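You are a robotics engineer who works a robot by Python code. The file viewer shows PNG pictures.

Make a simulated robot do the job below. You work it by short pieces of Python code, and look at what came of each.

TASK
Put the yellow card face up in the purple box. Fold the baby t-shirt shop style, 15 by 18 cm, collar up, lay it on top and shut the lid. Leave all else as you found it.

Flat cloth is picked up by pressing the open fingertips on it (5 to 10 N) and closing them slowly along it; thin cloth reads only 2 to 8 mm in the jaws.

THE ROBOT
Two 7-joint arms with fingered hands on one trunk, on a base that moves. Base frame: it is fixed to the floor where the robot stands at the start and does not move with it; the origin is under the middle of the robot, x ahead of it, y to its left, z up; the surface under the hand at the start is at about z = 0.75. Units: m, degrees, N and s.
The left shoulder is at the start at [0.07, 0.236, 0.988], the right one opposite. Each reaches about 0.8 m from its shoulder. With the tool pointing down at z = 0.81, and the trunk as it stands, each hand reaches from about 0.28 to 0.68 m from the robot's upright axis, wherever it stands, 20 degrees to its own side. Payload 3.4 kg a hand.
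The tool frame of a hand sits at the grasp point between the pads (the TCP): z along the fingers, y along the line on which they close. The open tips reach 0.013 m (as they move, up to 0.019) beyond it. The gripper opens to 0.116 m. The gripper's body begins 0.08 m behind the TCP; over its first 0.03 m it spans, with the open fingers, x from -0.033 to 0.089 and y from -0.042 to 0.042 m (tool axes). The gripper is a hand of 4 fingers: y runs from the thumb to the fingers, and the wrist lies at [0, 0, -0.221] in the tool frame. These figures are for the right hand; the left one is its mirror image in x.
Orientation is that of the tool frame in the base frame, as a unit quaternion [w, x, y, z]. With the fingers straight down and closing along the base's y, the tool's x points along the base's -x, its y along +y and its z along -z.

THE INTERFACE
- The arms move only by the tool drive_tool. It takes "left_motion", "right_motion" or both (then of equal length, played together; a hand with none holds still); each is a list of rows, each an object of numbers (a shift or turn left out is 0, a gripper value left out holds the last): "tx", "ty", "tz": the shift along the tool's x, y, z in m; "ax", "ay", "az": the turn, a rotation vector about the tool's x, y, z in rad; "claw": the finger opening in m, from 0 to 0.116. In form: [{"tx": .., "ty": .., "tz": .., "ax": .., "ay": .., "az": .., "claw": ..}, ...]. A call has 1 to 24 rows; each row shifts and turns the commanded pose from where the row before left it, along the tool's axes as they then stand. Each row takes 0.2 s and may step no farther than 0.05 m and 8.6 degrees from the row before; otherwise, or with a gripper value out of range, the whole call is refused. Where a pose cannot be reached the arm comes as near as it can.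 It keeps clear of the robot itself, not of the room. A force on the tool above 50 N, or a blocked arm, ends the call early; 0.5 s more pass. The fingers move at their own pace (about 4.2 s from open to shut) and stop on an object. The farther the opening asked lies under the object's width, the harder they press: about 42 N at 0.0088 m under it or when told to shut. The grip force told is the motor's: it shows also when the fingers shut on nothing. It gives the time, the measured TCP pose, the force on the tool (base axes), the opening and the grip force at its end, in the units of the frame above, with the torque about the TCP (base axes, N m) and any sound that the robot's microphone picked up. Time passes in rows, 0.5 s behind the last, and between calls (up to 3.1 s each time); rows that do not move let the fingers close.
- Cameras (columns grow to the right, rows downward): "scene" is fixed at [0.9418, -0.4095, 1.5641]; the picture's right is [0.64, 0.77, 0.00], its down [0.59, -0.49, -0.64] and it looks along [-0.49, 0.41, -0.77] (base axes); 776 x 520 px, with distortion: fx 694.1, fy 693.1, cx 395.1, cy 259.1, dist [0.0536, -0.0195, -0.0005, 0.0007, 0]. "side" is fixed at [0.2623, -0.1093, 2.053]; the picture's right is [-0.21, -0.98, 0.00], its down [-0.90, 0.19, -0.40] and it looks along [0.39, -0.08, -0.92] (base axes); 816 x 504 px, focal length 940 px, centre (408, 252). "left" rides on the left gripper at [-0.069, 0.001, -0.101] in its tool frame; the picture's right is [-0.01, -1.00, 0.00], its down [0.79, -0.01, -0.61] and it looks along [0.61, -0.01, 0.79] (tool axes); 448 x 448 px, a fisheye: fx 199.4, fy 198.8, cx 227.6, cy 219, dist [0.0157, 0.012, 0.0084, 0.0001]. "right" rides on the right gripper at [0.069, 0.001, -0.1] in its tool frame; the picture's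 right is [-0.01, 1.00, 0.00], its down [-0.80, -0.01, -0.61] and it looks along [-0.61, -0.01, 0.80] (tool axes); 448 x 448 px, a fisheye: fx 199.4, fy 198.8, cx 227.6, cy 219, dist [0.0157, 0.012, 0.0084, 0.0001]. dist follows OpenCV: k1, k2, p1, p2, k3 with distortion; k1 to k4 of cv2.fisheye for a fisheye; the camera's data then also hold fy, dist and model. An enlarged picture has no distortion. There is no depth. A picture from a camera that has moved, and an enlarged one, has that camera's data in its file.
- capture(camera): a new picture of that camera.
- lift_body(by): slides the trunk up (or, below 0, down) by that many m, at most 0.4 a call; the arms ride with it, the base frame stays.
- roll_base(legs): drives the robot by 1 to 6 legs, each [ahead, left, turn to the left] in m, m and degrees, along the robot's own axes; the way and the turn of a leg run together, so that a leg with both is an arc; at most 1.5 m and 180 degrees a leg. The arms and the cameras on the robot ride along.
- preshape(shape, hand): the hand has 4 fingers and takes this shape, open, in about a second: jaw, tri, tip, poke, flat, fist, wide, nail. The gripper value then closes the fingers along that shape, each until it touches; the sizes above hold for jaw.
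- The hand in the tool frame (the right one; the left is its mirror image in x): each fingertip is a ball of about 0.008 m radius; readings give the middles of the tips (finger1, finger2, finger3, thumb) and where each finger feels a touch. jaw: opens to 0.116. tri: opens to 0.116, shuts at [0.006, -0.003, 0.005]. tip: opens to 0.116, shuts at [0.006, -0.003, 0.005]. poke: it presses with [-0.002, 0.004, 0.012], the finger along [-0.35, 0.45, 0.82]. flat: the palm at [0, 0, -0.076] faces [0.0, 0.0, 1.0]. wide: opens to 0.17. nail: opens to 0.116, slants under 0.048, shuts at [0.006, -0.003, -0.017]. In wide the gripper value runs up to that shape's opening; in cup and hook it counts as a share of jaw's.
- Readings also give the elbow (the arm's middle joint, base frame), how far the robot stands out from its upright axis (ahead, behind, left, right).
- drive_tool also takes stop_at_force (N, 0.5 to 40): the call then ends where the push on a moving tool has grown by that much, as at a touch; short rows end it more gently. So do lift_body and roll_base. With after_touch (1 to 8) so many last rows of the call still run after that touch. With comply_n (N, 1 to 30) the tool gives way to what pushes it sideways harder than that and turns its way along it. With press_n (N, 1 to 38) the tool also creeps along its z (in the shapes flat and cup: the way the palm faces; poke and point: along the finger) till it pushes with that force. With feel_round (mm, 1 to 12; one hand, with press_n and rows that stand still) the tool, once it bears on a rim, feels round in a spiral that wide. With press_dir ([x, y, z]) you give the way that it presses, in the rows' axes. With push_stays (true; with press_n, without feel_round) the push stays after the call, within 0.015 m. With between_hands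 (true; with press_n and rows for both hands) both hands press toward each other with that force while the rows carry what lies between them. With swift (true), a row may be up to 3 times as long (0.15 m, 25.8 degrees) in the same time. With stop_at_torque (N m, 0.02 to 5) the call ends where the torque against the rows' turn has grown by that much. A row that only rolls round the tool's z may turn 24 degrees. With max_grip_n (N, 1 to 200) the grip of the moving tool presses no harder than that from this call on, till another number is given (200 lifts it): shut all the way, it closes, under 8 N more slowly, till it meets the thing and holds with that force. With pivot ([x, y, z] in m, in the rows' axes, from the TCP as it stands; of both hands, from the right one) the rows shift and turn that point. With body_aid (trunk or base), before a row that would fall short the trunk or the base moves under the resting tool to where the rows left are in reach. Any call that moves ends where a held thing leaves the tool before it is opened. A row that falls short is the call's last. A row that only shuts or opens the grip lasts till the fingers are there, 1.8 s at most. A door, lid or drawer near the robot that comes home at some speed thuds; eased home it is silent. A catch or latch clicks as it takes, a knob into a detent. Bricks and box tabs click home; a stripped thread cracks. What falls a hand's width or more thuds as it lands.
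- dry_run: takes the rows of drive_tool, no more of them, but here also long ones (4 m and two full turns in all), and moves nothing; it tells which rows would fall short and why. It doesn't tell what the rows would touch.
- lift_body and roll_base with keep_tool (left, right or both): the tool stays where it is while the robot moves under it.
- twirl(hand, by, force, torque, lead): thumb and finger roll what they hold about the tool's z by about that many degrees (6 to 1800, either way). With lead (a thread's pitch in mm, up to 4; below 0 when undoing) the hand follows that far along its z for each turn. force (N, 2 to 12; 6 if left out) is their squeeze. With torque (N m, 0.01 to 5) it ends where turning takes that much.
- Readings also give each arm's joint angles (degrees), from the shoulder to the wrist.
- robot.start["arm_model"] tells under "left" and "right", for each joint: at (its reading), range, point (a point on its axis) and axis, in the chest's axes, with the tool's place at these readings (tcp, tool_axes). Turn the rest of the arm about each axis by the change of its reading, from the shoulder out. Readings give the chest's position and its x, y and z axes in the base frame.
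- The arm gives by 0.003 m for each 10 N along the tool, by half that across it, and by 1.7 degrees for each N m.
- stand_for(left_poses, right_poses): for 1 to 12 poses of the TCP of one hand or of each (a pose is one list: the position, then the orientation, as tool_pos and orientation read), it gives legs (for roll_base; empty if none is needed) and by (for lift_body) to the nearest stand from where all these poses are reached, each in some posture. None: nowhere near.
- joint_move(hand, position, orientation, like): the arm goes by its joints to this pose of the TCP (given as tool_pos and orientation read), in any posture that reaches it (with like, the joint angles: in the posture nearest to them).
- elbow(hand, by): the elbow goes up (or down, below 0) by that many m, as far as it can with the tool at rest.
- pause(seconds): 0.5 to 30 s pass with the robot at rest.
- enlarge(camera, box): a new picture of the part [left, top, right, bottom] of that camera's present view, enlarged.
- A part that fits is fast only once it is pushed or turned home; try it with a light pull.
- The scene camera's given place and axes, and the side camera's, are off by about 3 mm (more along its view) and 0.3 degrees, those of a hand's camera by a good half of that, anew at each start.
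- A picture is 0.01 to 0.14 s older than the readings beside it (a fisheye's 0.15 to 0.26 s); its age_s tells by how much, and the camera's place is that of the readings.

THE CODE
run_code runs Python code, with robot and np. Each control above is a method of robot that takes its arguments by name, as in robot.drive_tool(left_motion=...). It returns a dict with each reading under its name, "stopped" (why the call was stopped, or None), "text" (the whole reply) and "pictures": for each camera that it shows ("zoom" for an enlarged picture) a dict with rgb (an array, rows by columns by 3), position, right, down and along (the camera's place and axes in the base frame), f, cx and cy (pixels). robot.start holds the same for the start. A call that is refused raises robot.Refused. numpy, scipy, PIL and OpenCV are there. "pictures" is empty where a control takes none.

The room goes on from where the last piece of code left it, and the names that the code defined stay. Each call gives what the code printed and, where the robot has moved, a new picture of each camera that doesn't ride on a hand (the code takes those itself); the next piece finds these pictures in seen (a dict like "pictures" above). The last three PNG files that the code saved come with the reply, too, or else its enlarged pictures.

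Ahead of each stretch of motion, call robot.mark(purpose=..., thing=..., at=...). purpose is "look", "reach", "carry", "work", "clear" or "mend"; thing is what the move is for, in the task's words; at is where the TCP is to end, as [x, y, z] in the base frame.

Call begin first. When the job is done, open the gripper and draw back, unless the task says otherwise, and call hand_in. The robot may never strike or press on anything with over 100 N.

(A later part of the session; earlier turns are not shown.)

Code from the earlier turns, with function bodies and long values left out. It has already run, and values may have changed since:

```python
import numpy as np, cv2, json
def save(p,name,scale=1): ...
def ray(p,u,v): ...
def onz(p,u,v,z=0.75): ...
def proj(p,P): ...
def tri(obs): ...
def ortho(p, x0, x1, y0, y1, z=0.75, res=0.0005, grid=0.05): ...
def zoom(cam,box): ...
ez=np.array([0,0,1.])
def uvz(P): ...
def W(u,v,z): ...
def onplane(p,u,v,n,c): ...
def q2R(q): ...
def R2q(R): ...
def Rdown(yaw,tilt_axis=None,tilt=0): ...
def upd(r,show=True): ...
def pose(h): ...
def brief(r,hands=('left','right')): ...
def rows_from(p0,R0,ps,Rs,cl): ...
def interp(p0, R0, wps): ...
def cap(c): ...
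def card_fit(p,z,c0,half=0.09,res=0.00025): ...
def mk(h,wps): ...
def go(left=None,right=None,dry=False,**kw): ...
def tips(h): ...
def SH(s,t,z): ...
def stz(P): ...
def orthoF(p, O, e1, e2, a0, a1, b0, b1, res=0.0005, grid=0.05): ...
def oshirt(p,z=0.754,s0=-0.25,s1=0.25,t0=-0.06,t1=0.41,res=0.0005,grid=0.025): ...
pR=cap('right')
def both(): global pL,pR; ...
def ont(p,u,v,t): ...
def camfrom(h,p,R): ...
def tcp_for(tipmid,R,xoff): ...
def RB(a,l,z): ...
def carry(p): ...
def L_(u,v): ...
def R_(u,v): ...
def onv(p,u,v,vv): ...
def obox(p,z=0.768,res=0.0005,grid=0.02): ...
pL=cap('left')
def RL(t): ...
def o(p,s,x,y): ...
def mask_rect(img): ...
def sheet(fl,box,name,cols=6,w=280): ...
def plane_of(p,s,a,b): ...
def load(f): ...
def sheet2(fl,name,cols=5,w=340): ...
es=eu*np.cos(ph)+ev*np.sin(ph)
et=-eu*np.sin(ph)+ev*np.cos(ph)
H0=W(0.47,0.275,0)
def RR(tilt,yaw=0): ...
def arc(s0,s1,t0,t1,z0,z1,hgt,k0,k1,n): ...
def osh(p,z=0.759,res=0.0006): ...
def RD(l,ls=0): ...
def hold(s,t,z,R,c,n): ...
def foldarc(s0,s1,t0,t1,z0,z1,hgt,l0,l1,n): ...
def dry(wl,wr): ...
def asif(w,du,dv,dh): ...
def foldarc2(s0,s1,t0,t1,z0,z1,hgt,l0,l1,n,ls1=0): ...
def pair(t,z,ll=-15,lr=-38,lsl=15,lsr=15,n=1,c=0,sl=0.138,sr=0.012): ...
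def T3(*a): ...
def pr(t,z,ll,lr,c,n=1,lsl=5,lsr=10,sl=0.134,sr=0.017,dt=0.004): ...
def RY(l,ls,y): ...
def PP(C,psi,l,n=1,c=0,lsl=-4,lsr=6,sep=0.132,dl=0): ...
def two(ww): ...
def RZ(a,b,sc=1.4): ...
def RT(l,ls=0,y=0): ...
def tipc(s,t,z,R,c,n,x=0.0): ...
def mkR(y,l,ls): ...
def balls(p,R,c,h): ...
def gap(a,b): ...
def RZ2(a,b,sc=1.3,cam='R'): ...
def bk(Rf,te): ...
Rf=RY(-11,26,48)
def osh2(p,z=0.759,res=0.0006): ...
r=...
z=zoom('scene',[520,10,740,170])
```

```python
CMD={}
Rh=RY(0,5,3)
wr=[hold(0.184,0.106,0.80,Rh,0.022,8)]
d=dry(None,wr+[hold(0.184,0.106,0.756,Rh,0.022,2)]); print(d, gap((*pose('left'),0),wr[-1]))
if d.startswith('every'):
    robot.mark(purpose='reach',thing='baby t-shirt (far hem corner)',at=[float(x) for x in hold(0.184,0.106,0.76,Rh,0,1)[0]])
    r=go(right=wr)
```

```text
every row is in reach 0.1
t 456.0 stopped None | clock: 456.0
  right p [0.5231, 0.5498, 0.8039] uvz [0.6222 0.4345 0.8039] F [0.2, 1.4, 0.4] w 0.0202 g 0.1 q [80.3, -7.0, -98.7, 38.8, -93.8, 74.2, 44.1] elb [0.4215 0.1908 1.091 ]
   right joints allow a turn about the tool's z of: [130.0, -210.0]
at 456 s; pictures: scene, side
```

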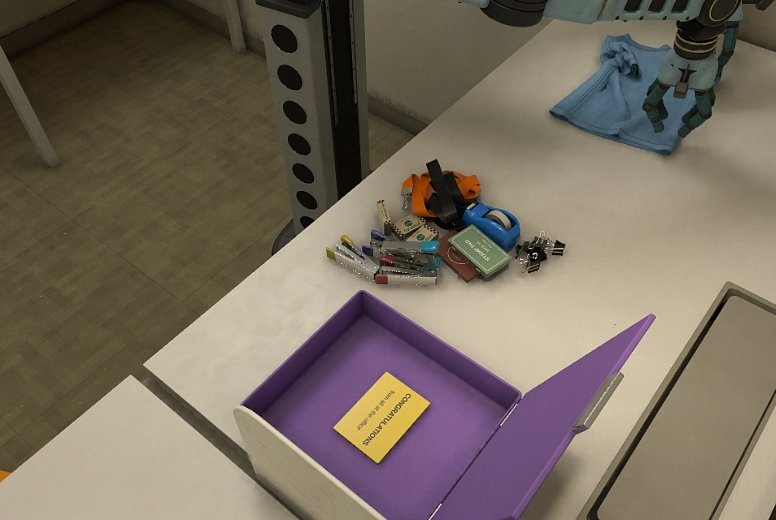

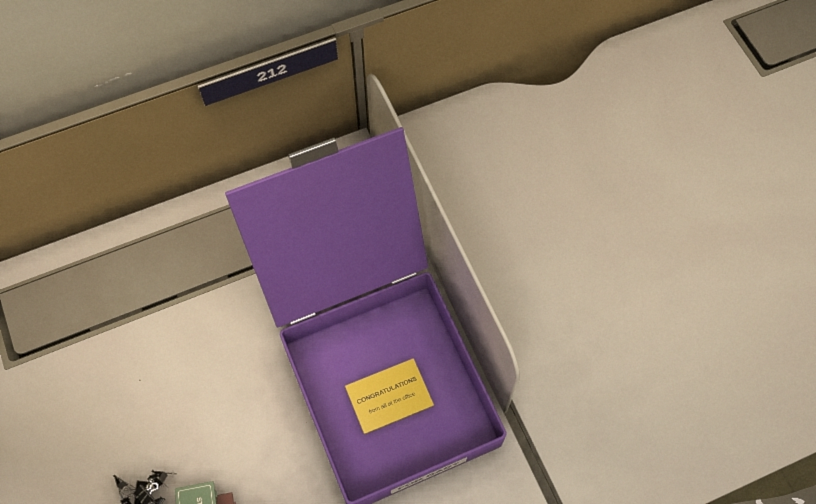

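```python
both(); z=zoom('scene',[520,10,740,170]); save(z,'z.png',1.3)
save(osh2(pR,0.757),'top.png',1.3); print([stz(W(*t)) for t in tips('right')])
```

```text
[array([0.1644, 0.1046, 0.7978]), array([0.1628, 0.1426, 0.797 ]), array([0.2007, 0.1438, 0.8008]), array([0.2025, 0.107 , 0.8009])]
at 456 s; pictures: lr.png, z.png, top.png
```

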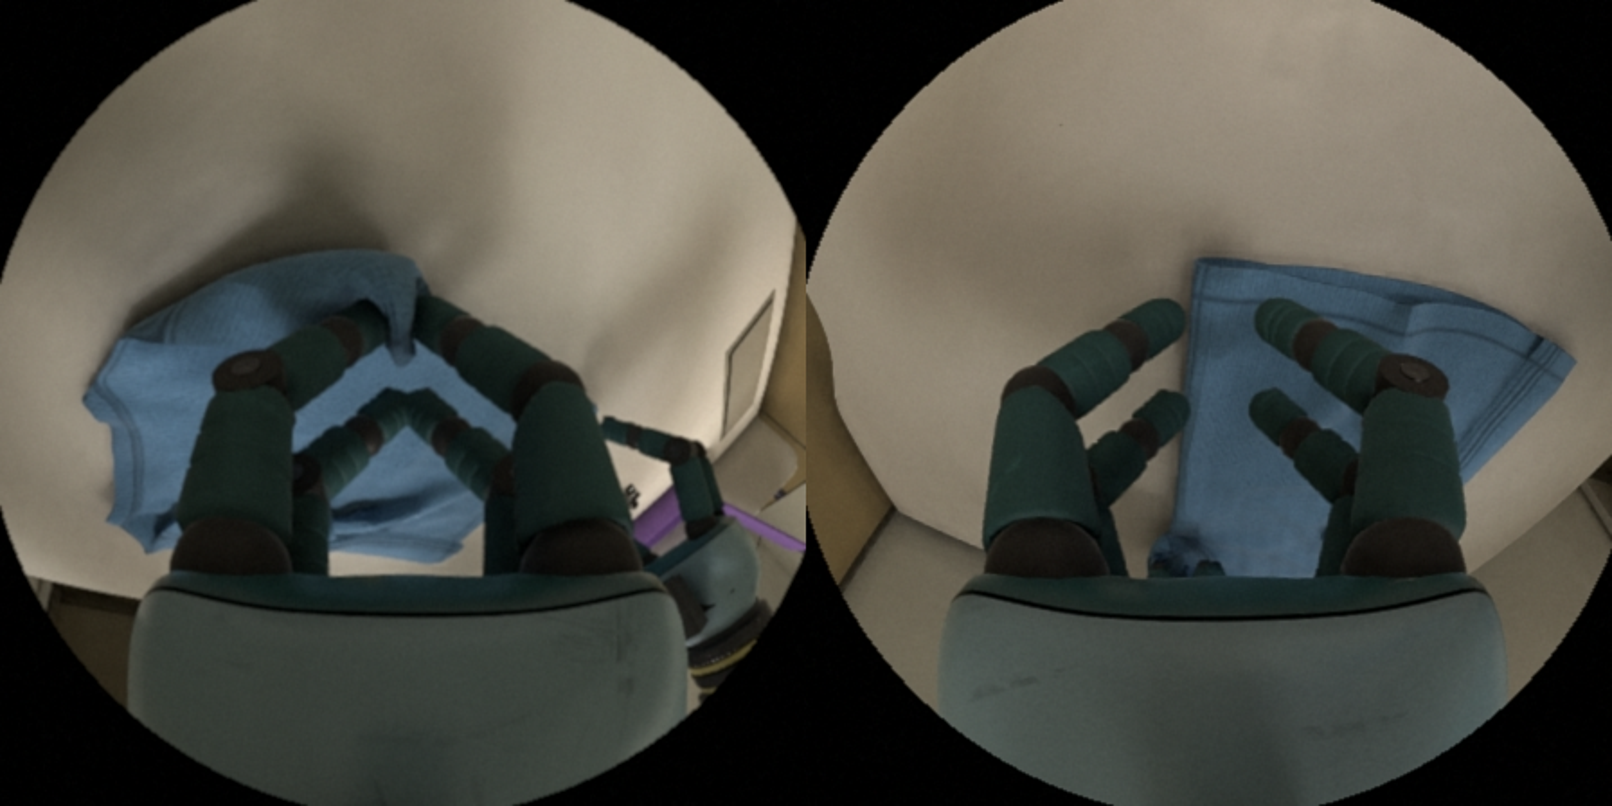

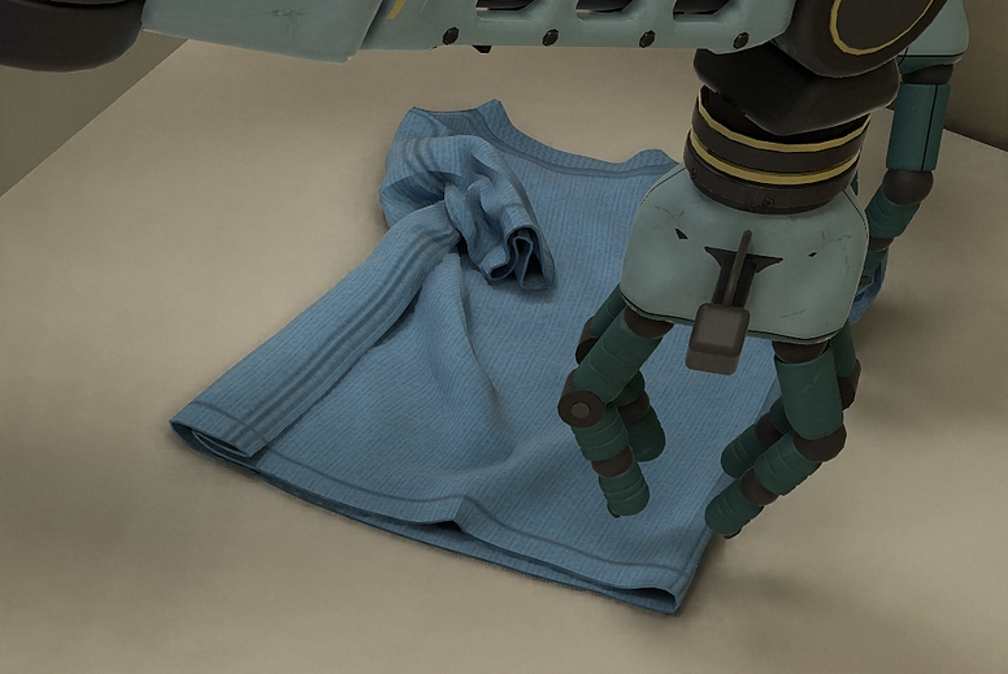

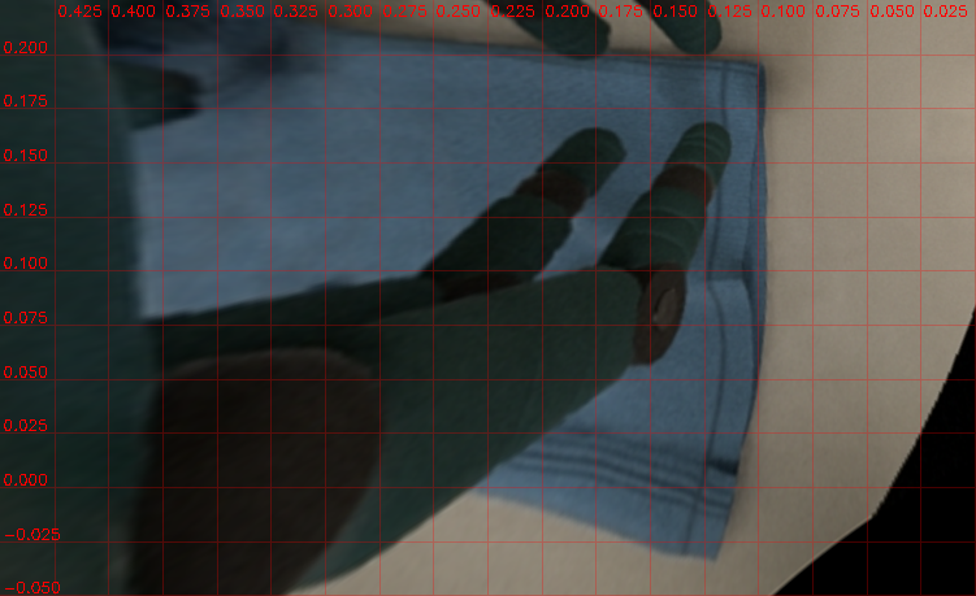

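```python
Rh=RY(0,3,-3)
w1=[hold(0.184,0.110,0.774,Rh,0.020,2)]; w2=[hold(0.184,0.110,0.754,Rh,0.020,3)]
d=dry(None,w1+w2); print(d)
if d.startswith('every'):
    r=go(right=w1); r=go(right=w2,stop_at_force=5)
    print([stz(W(*t)) for t in tips('right')])
    robot.mark(purpose='work',thing='baby t-shirt (pinch the far hem corner)',at=[float(x) for x in pose('right')[0]])
    rows=[{'claw':0.020}]*2+[{'claw':c} for c in(0.016,0.012,0.008,0.004,0.0,0.0,0.0)]
    r=brief(robot.drive_tool(right_motion=rows,press_n=6,max_grip_n=16),['right']); CMD={}
    print([stz(W(*t)) for t in tips('right')])
```

```text
right hand would fall short: row 4 (row 4: the arm is stretched; short by 0.007 m and 0.0 degrees; the last pose is in reach with the trunk moved by -0.05 m; with body_aid the robot looks for a place from which the rows are in reach)
at 456 s; pictures: scene, side
```

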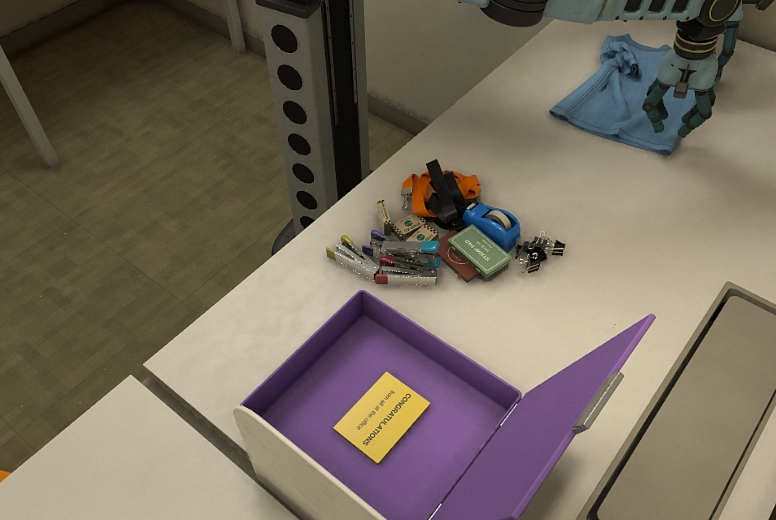

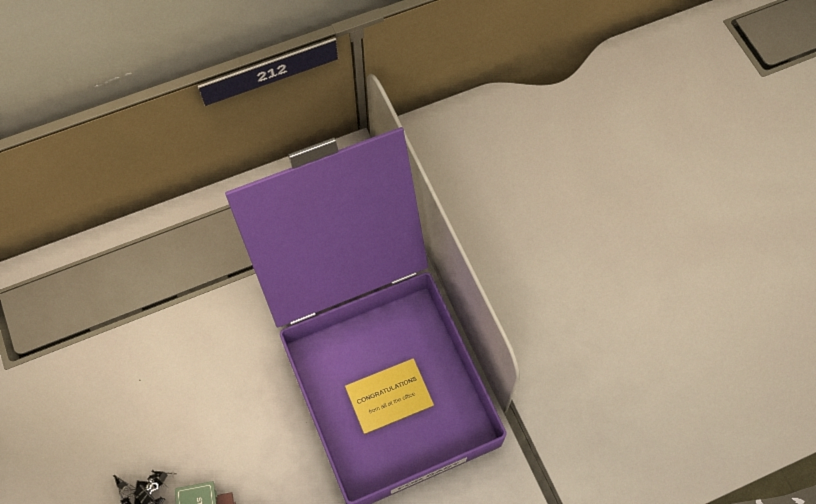

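```python
zr=zoom('right',[150,110,310,270]); save(zr,'zr.png',1.6)
```

```text
at 456 s; pictures: zr.png
```

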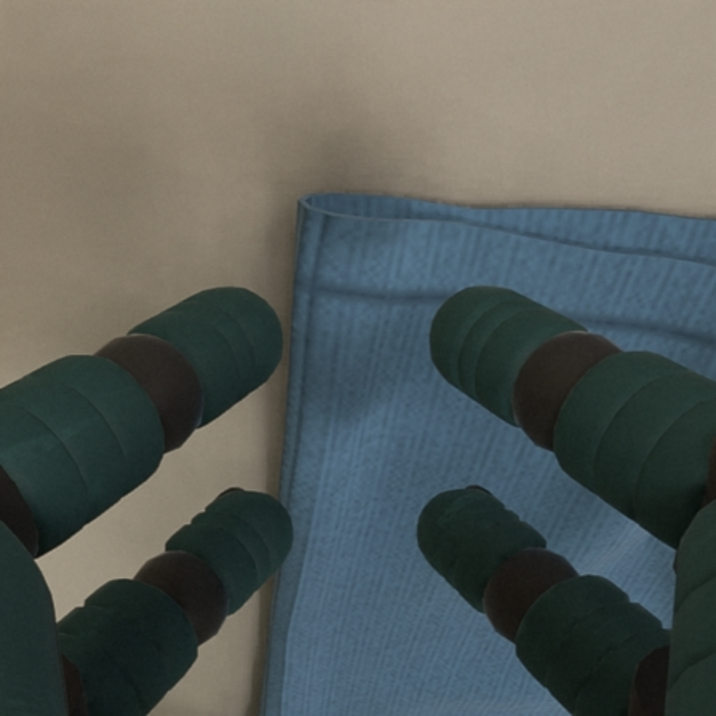

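```python
for l,ls in[(-3,6),(-4,8),(-6,8),(-8,10)]:
    Rh=RY(l,ls,-3)
    w1=[hold(0.184,0.110,0.774,Rh,0.020,2)]; w2=[hold(0.184,0.110,0.753,Rh,0.020,3)]
    d=dry(None,w1+w2); print(l,ls,d[:100])
    if d.startswith('every'): break
if d.startswith('every'):
    r=go(right=w1); r=go(right=w2,stop_at_force=5)
    print([stz(W(*t)) for t in tips('right')])
    robot.mark(purpose='work',thing='baby t-shirt (pinch the far hem corner)',at=[float(x) for x in pose('right')[0]])
    rows=[{'claw':0.020}]*2+[{'claw':c} for c in(0.016,0.012,0.008,0.004,0.0,0.0,0.0)]
    r=brief(robot.drive_tool(right_motion=rows,press_n=6,max_grip_n=16),['right']); CMD={}
    print([stz(W(*t)) for t in tips('right')])
```

```text
-3 6 every row is in reach
t 457.1 stopped None | clock: 457.1
  right p [0.5234, 0.5538, 0.779] uvz [0.6233 0.4383 0.779 ] F [0.5, 0.9, 0.5] w 0.0187 g 0.0 q [77.4, -6.8, -99.1, 38.1, -94.8, 69.4, 49.8] elb [0.4189 0.1883 1.078 ]
   right joints allow a turn about the tool's z of: [120.0, -220.0]
t 458.5 stopped stopped in row 3 (right hand): the force on the tool changed by as much as was asked; the commanded pose now lies on the row's line, as far along as the tool got | clock: 458.5
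  right p [0.5237, 0.554, 0.7678] uvz [0.6236 0.4385 0.7678] F [0.5, 1.2, 1.4] w 0.0191 g 0.0 q [76.1, -8.2, -99.3, 35.1, -94.9, 68.4, 48.4] elb [0.4141 0.1944 1.072 ]
   right joints allow a turn about the tool's z of: [120.0, -220.0]
   stopped in row 3 (right hand): the force on the tool changed by as much as was asked; the commanded pose now lies on the row's line, as far along as the tool got
[array([0.1663, 0.1102, 0.7615]), array([0.1679, 0.1485, 0.7619]), array([0.2037, 0.1452, 0.7667]), array([0.2018, 0.1088, 0.7627])]
t 461.9 stopped None | clock: 461.9
  right p [0.5237, 0.5541, 0.764] uvz [0.6237 0.4386 0.764 ] F [-0.7, 0.8, 5.5] w 0.0094 g 16.2 q [75.4, -9.2, -99.3, 33.0, -94.9, 68.0, 47.4] elb [0.4119 0.1989 1.069 ]
   right joints allow a turn about the tool's z of: [120.0, -210.0]
[array([0.177 , 0.1097, 0.7605]), array([0.179 , 0.1479, 0.7622]), array([0.1933, 0.1469, 0.7629]), array([0.1935, 0.1091, 0.7611])]
at 462 s; pictures: scene, side
```

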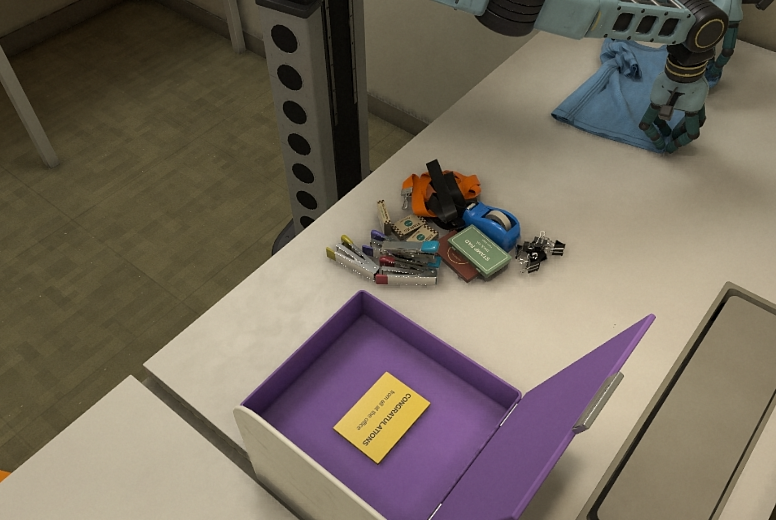

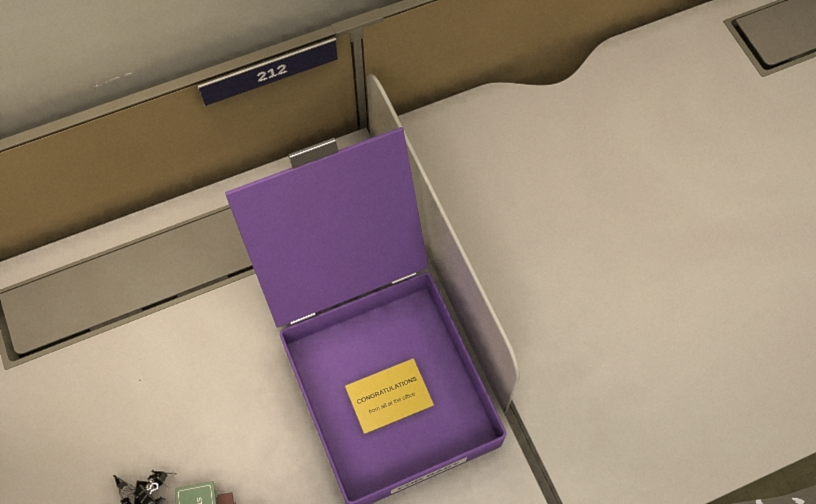

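```python
zr=zoom('right',[150,110,310,270]); save(zr,'zr.png',1.6)
```

```text
at 462 s; pictures: zr.png
```

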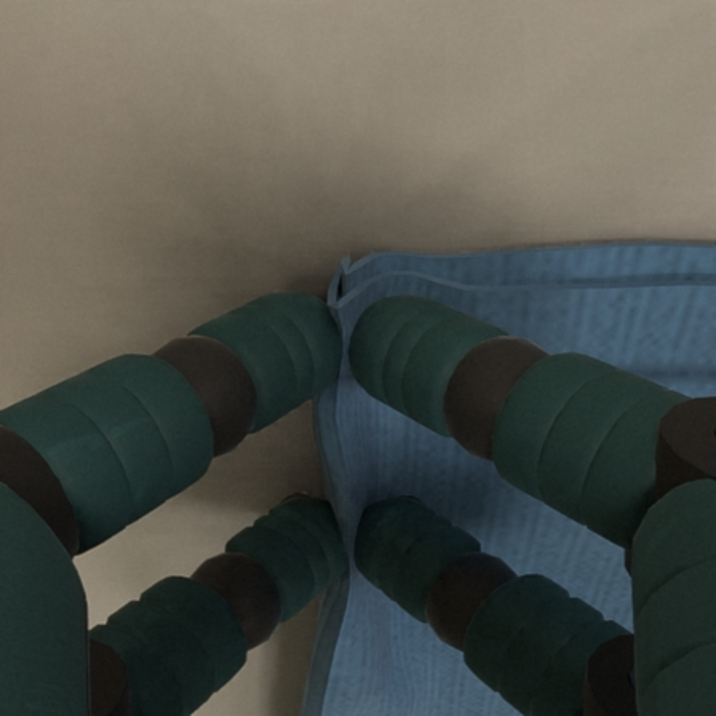

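```python
CMD={}
pr_=[(0.184,0.110,0.780,12),(0.174,0.111,0.797,19),(0.158,0.112,0.804,26),(0.140,0.113,0.802,32),(0.125,0.114,0.794,38),(0.112,0.115,0.783,42)]
pl_=[(0.208,0.311,0.812,18),(0.188,0.309,0.828,15),(0.160,0.306,0.836,11),(0.130,0.304,0.833,7),(0.100,0.302,0.820,4),(0.074,0.300,0.798,2)]
wr=[hold(s,t,z,RY(-2,ls,-3),0,1) for s,t,z,ls in pr_]
wl=[tipc(s,t,z,RY(0,ls,-60),0,1,-0.019) for s,t,z,ls in pl_]
d=dry(wl,wr); print(d,[gap(a,b) for a,b in zip(wl,wr)])
if d.startswith('every'):
    robot.mark(purpose='work',thing='baby t-shirt (fold the far side in)',at=[float(x) for x in wr[-1][0]])
    r=go(left=wl,right=wr)
```

```text
every row is in reach [0.081, 0.076, 0.069, 0.063, 0.057, 0.051]
t 464.4 stopped None | clock: 464.4
  left p [0.343, 0.6529, 0.8032] uvz [0.4663 0.5714 0.8032] F [0.1, -0.1, -0.7] w 0.0 g 14.2 q [79.3, 49.5, -97.3, 104.8, -101.0, 75.1, -3.2] elb [0.231  0.7643 1.1   ]
  right p [0.4534, 0.5296, 0.7846] uvz [0.5499 0.4286 0.7846] F [-0.6, -0.1, -0.6] w 0.0086 g 15.9 q [84.1, 5.2, -118.6, 94.2, -144.3, 70.8, 114.0] elb [0.4423 0.1325 1.099 ]
   left joints allow a turn about the tool's z of: [170.0, -180.0]
   right joints allow a turn about the tool's z of: [80.0, -310.0]
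at 464 s; pictures: scene, side
```

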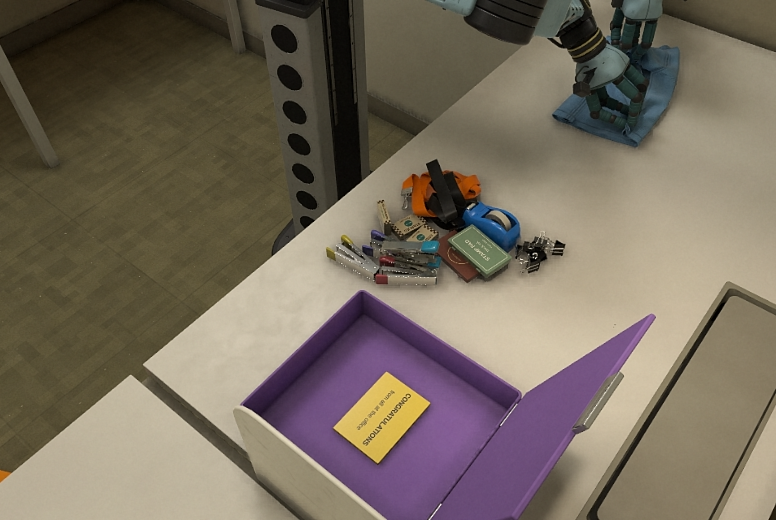

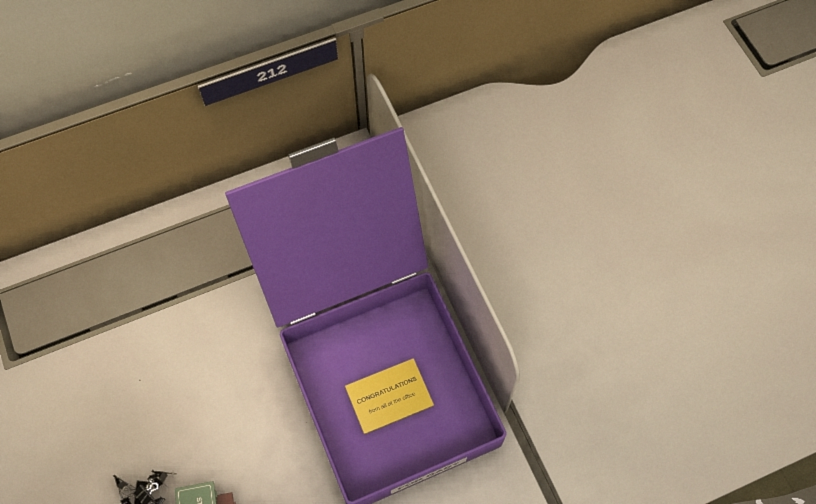

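```python
both(); z=zoom('scene',[520,10,740,170]); save(z,'z.png',1.3)
save(np.vstack([osh2(pL,0.76),osh2(z,0.76)]),'top.png',1.3)
```

```text
at 465 s; pictures: lr.png, z.png, top.png
```

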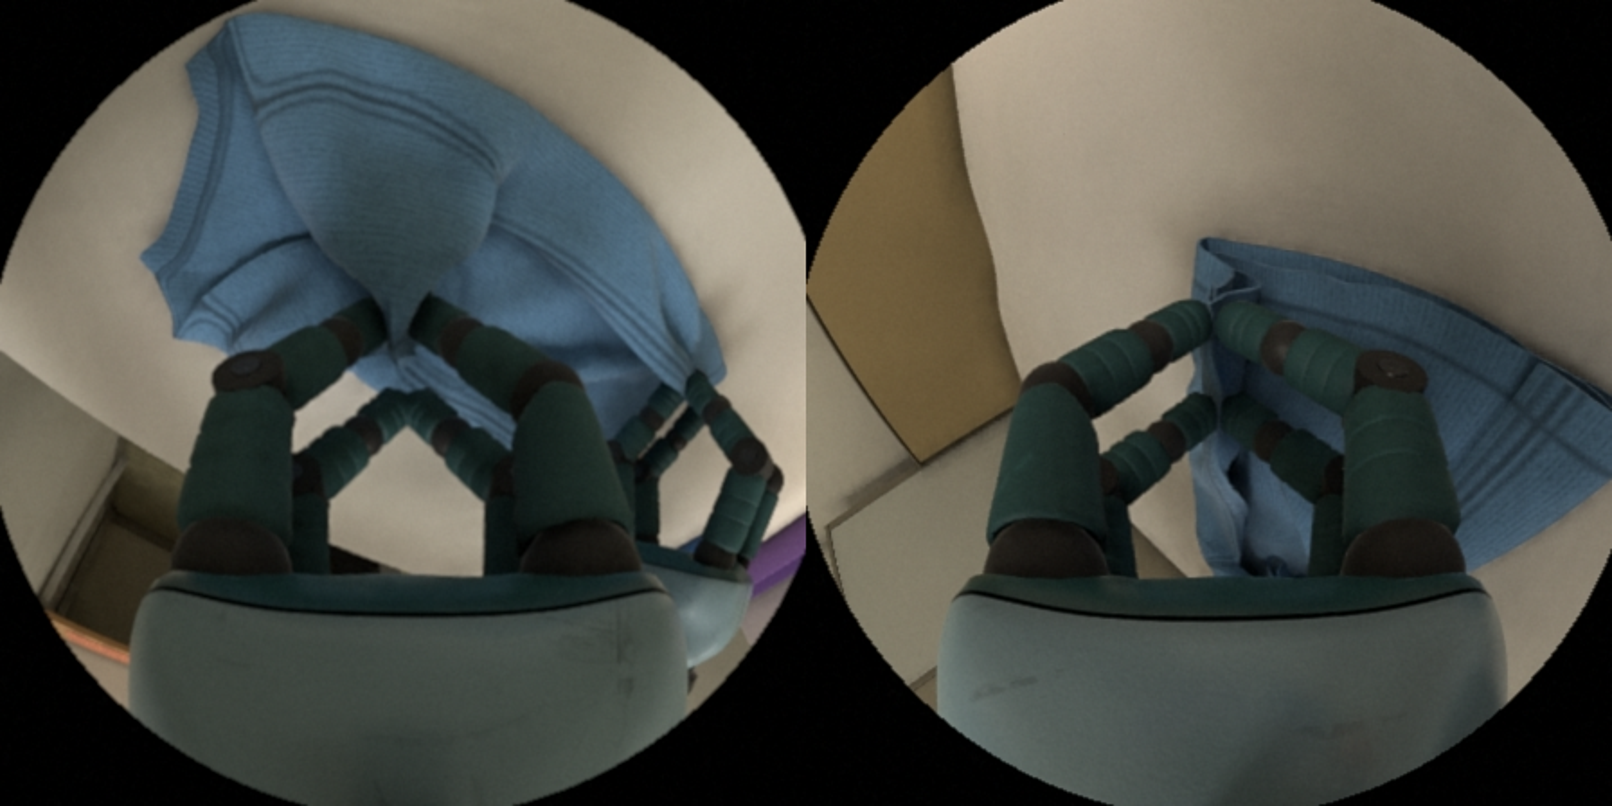

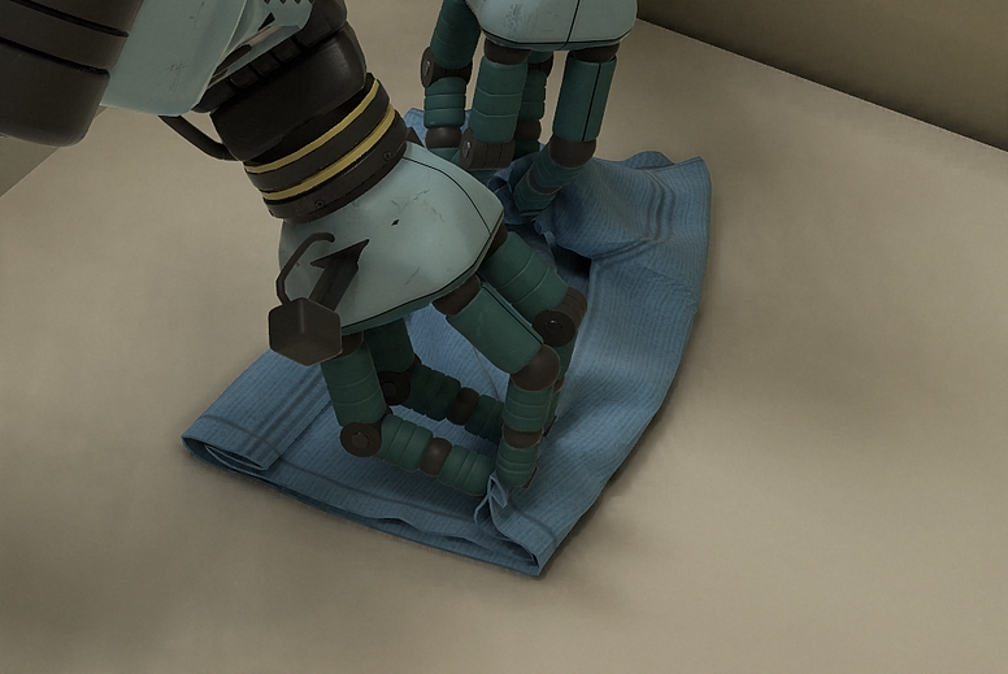

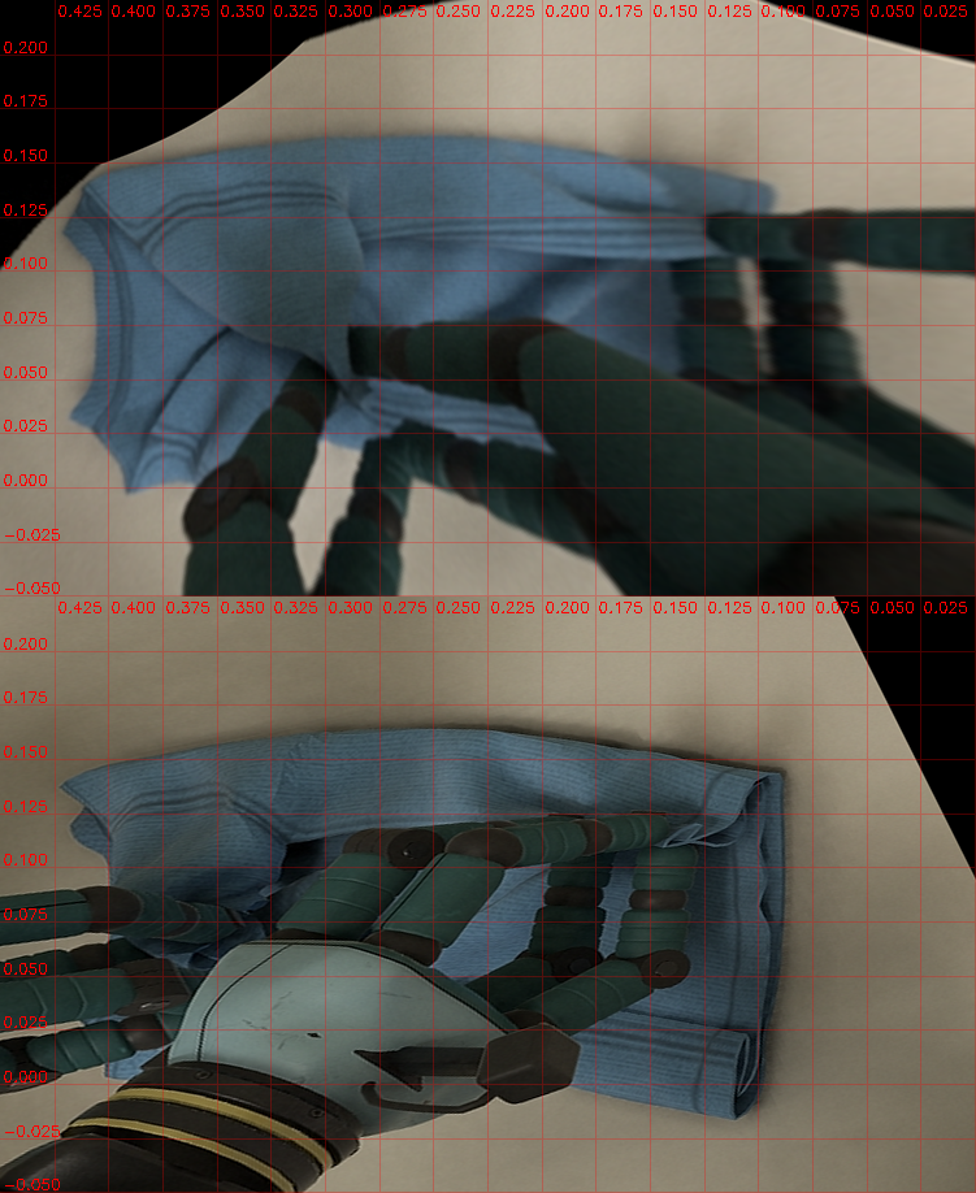

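```python
Rr=RY(-2,43,-3); Rl=RY(0,2,-60)
wr=[hold(0.101,0.116,0.780,Rr,0,2),hold(0.101,0.116,0.781,Rr,0.018,1),hold(0.101,0.116,0.781,Rr,0.018,2)]
wl=[tipc(0.061,0.308,0.794,Rl,0,2,-0.019),tipc(0.061,0.308,0.794,Rl,0.028,1,-0.019),tipc(0.061,0.308,0.794,Rl,0.028,2,-0.019)]
d=dry(wl,wr); print(d,gap(wl[-1],wr[-1]))
if d.startswith('every'):
    robot.mark(purpose='work',thing='baby t-shirt (set the far fold line)',at=[float(x) for x in wr[-1][0]])
    r=go(left=wl,right=wr)
    for h in('left','right'): print(h,[stz(W(*t)) for t in tips(h)])
```

```text
every row is in reach 0.054
t 466.7 stopped None | clock: 466.7
  left p [0.3274, 0.6547, 0.7986] uvz [0.4514 0.5763 0.7986] F [-0.6, 0.0, -0.4] w 0.0288 g 0.1 q [78.7, 52.3, -97.9, 108.1, -102.3, 74.4, -2.4] elb [0.2191 0.7708 1.099 ]
  right p [0.442, 0.5261, 0.7826] uvz [0.538  0.4274 0.7826] F [0.6, -0.2, -1.0] w 0.018 g 0.1 q [83.5, 4.8, -119.1, 96.1, -146.1, 72.9, 116.2] elb [0.4405 0.1339 1.095 ]
   left joints allow a turn about the tool's z of: [170.0, -170.0]
   right joints allow a turn about the tool's z of: [70.0, -310.0]
left [array([0.0501, 0.3272, 0.7937]), array([0.0167, 0.3077, 0.7925]), array([0.0391, 0.2705, 0.7946]), array([0.0718, 0.2881, 0.7942])]
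right [array([0.0885, 0.1161, 0.7664]), array([0.0884, 0.1543, 0.7675]), array([0.114 , 0.1532, 0.7914]), array([0.1144, 0.1152, 0.7906])]
at 467 s; pictures: scene, side
```

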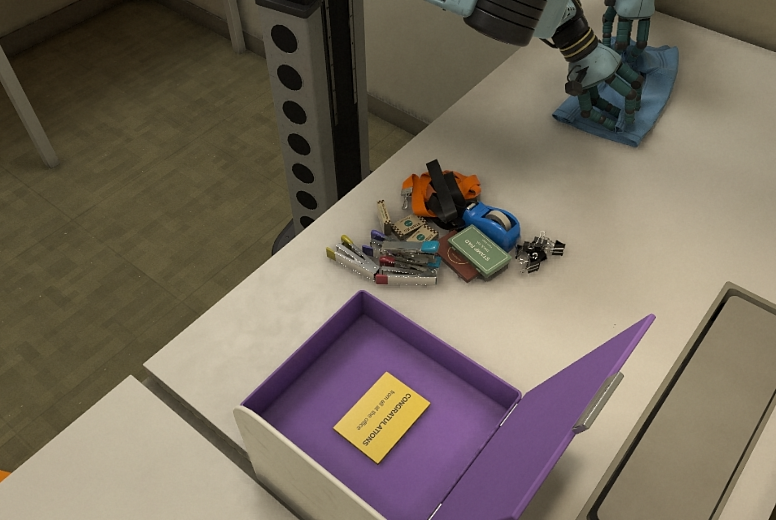

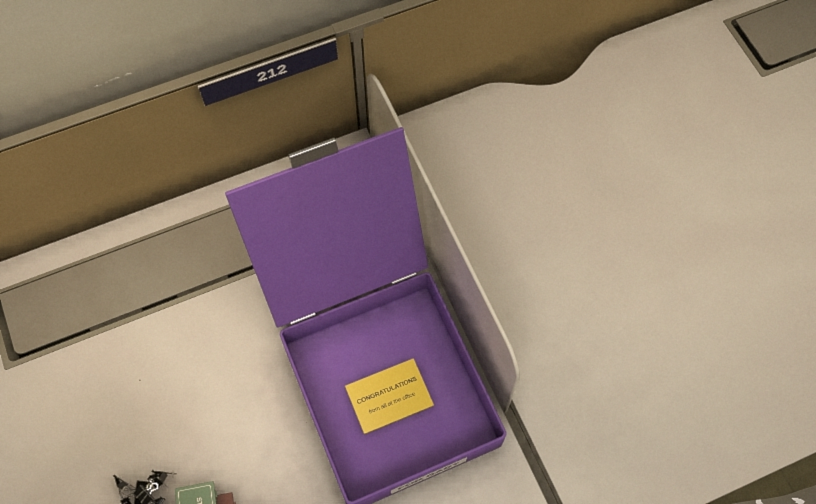

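```python
both(); z=zoom('scene',[520,10,740,170]); save(z,'z.png',1.3)
```

```text
at 467 s; pictures: lr.png, z.png
```

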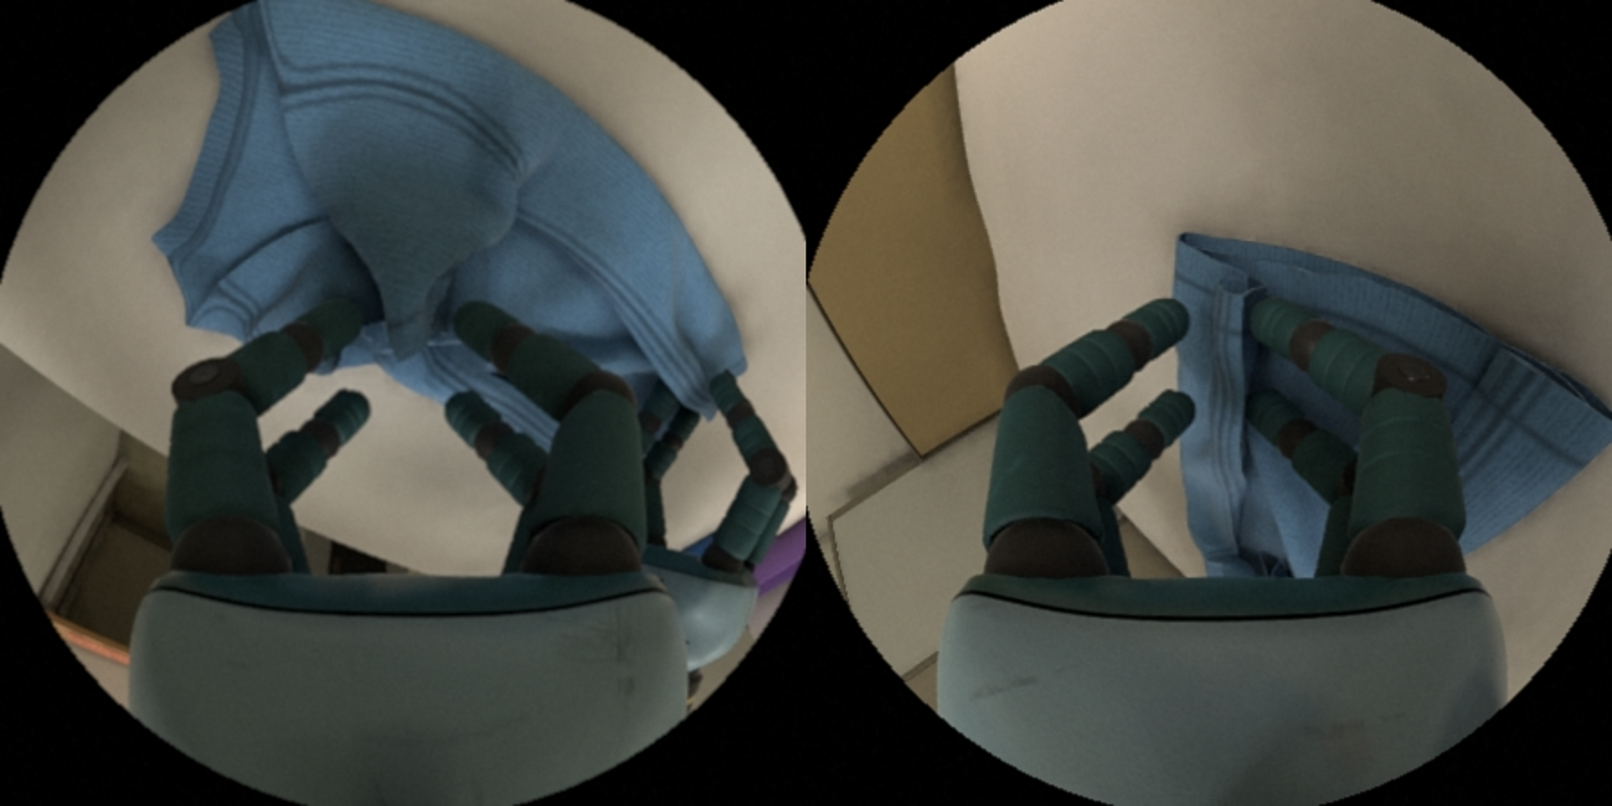

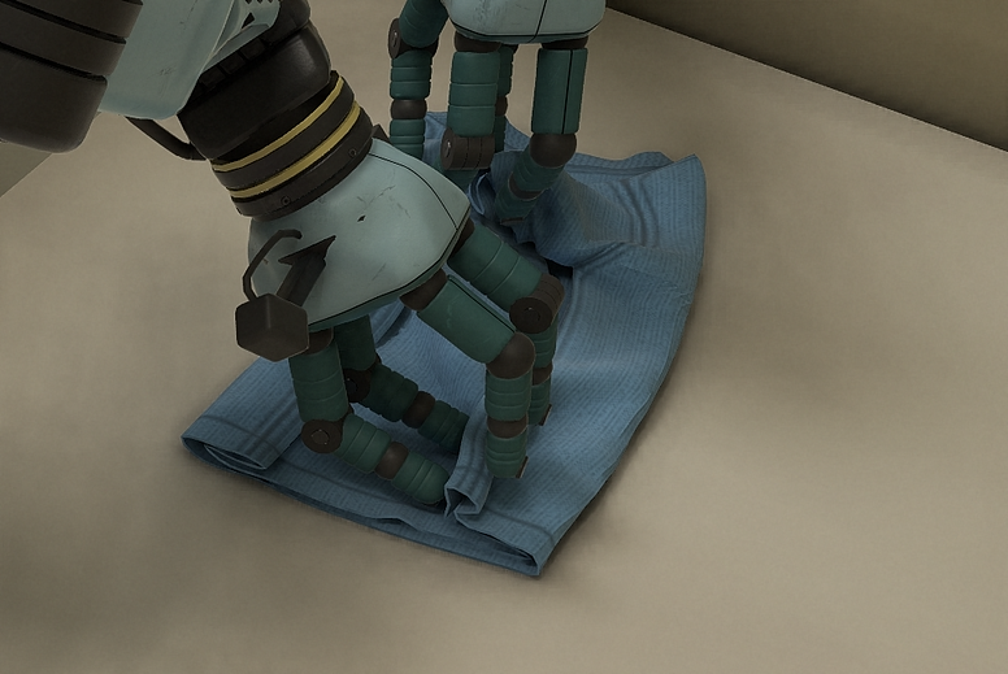

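```python
wr=[hold(0.092,0.116,0.779,RY(-2,30,-3),0.018,2),hold(0.078,0.117,0.774,RY(-2,15,-3),0.018,2),hold(0.062,0.118,0.772,RY(-1,8,-3),0.018,2),hold(0.060,0.118,0.795,RY(0,4,-3),0.012,2)]
wl=[tipc(0.061,0.308,0.825,Rl,0.028,2,-0.019),tipc(0.125,0.325,0.85,RT(-5,4),0.02,6,0.019)]
d=dry(wl,wr); print(d,gap(wl[0],wr[0]),gap(wl[-1],wr[-1]))
if d.startswith('every'):
    robot.mark(purpose='work',thing='baby t-shirt (smooth the far flap)',at=[float(x) for x in wr[-1][0]])
    r=go(left=wl,right=wr)
```

```text
every row is in reach 0.045 0.09
t 468.9 stopped None | clock: 468.9
  left p [0.4083, 0.7184, 0.8559] uvz [0.5433 0.6226 0.8559] F [0.0, -0.6, -0.6] w 0.0194 g 0.1 q [87.0, 41.5, -96.8, 86.7, -98.2, 82.1, -43.5] elb [0.2651 0.741  1.126 ]
  right p [0.4069, 0.5129, 0.7977] uvz [0.501  0.4215 0.7977] F [-0.1, 0.8, -0.2] w 0.013 g 0.0 q [83.6, 7.2, -104.0, 81.8, -98.4, 73.4, 79.8] elb [0.4438 0.125  1.103 ]
   left joints allow a turn about the tool's z of: [120.0, -220.0]
   right joints allow a turn about the tool's z of: [90.0, -250.0]
at 469 s; pictures: scene, side
```

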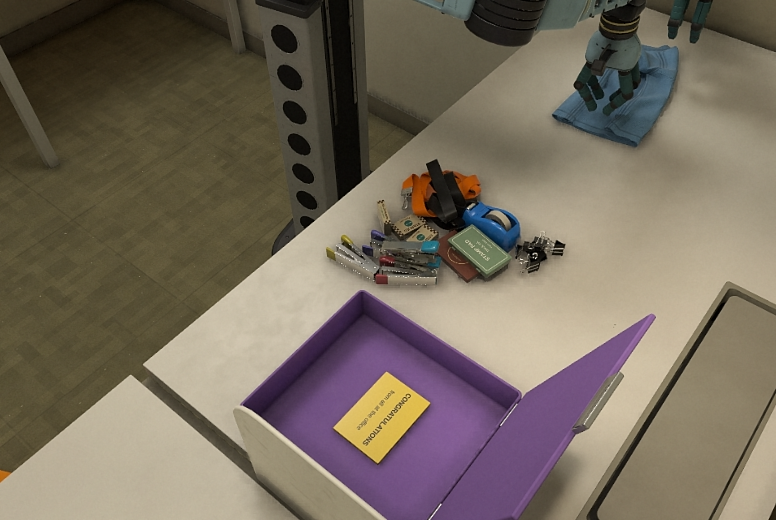

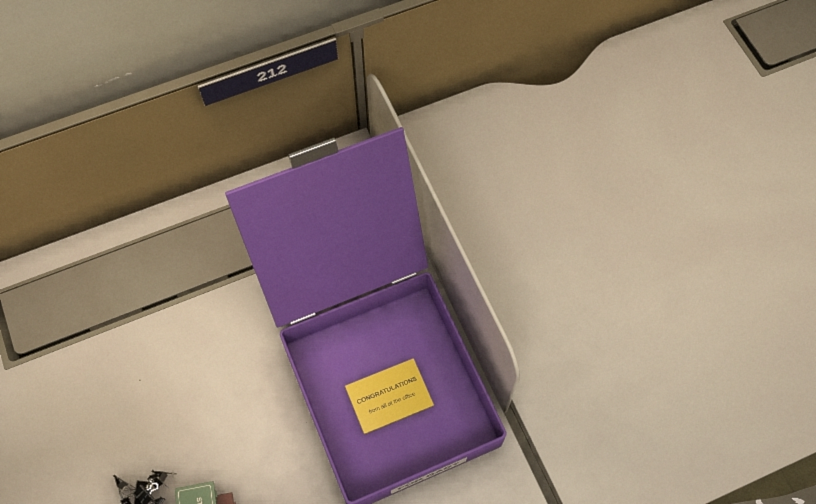

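```python
both(); z=zoom('scene',[520,10,740,170]); save(z,'z.png',1.3)
save(np.vstack([osh2(pL,0.76),osh2(pR,0.76)]),'top.png',1.3)
```

```text
at 469 s; pictures: lr.png, z.png, top.png
```

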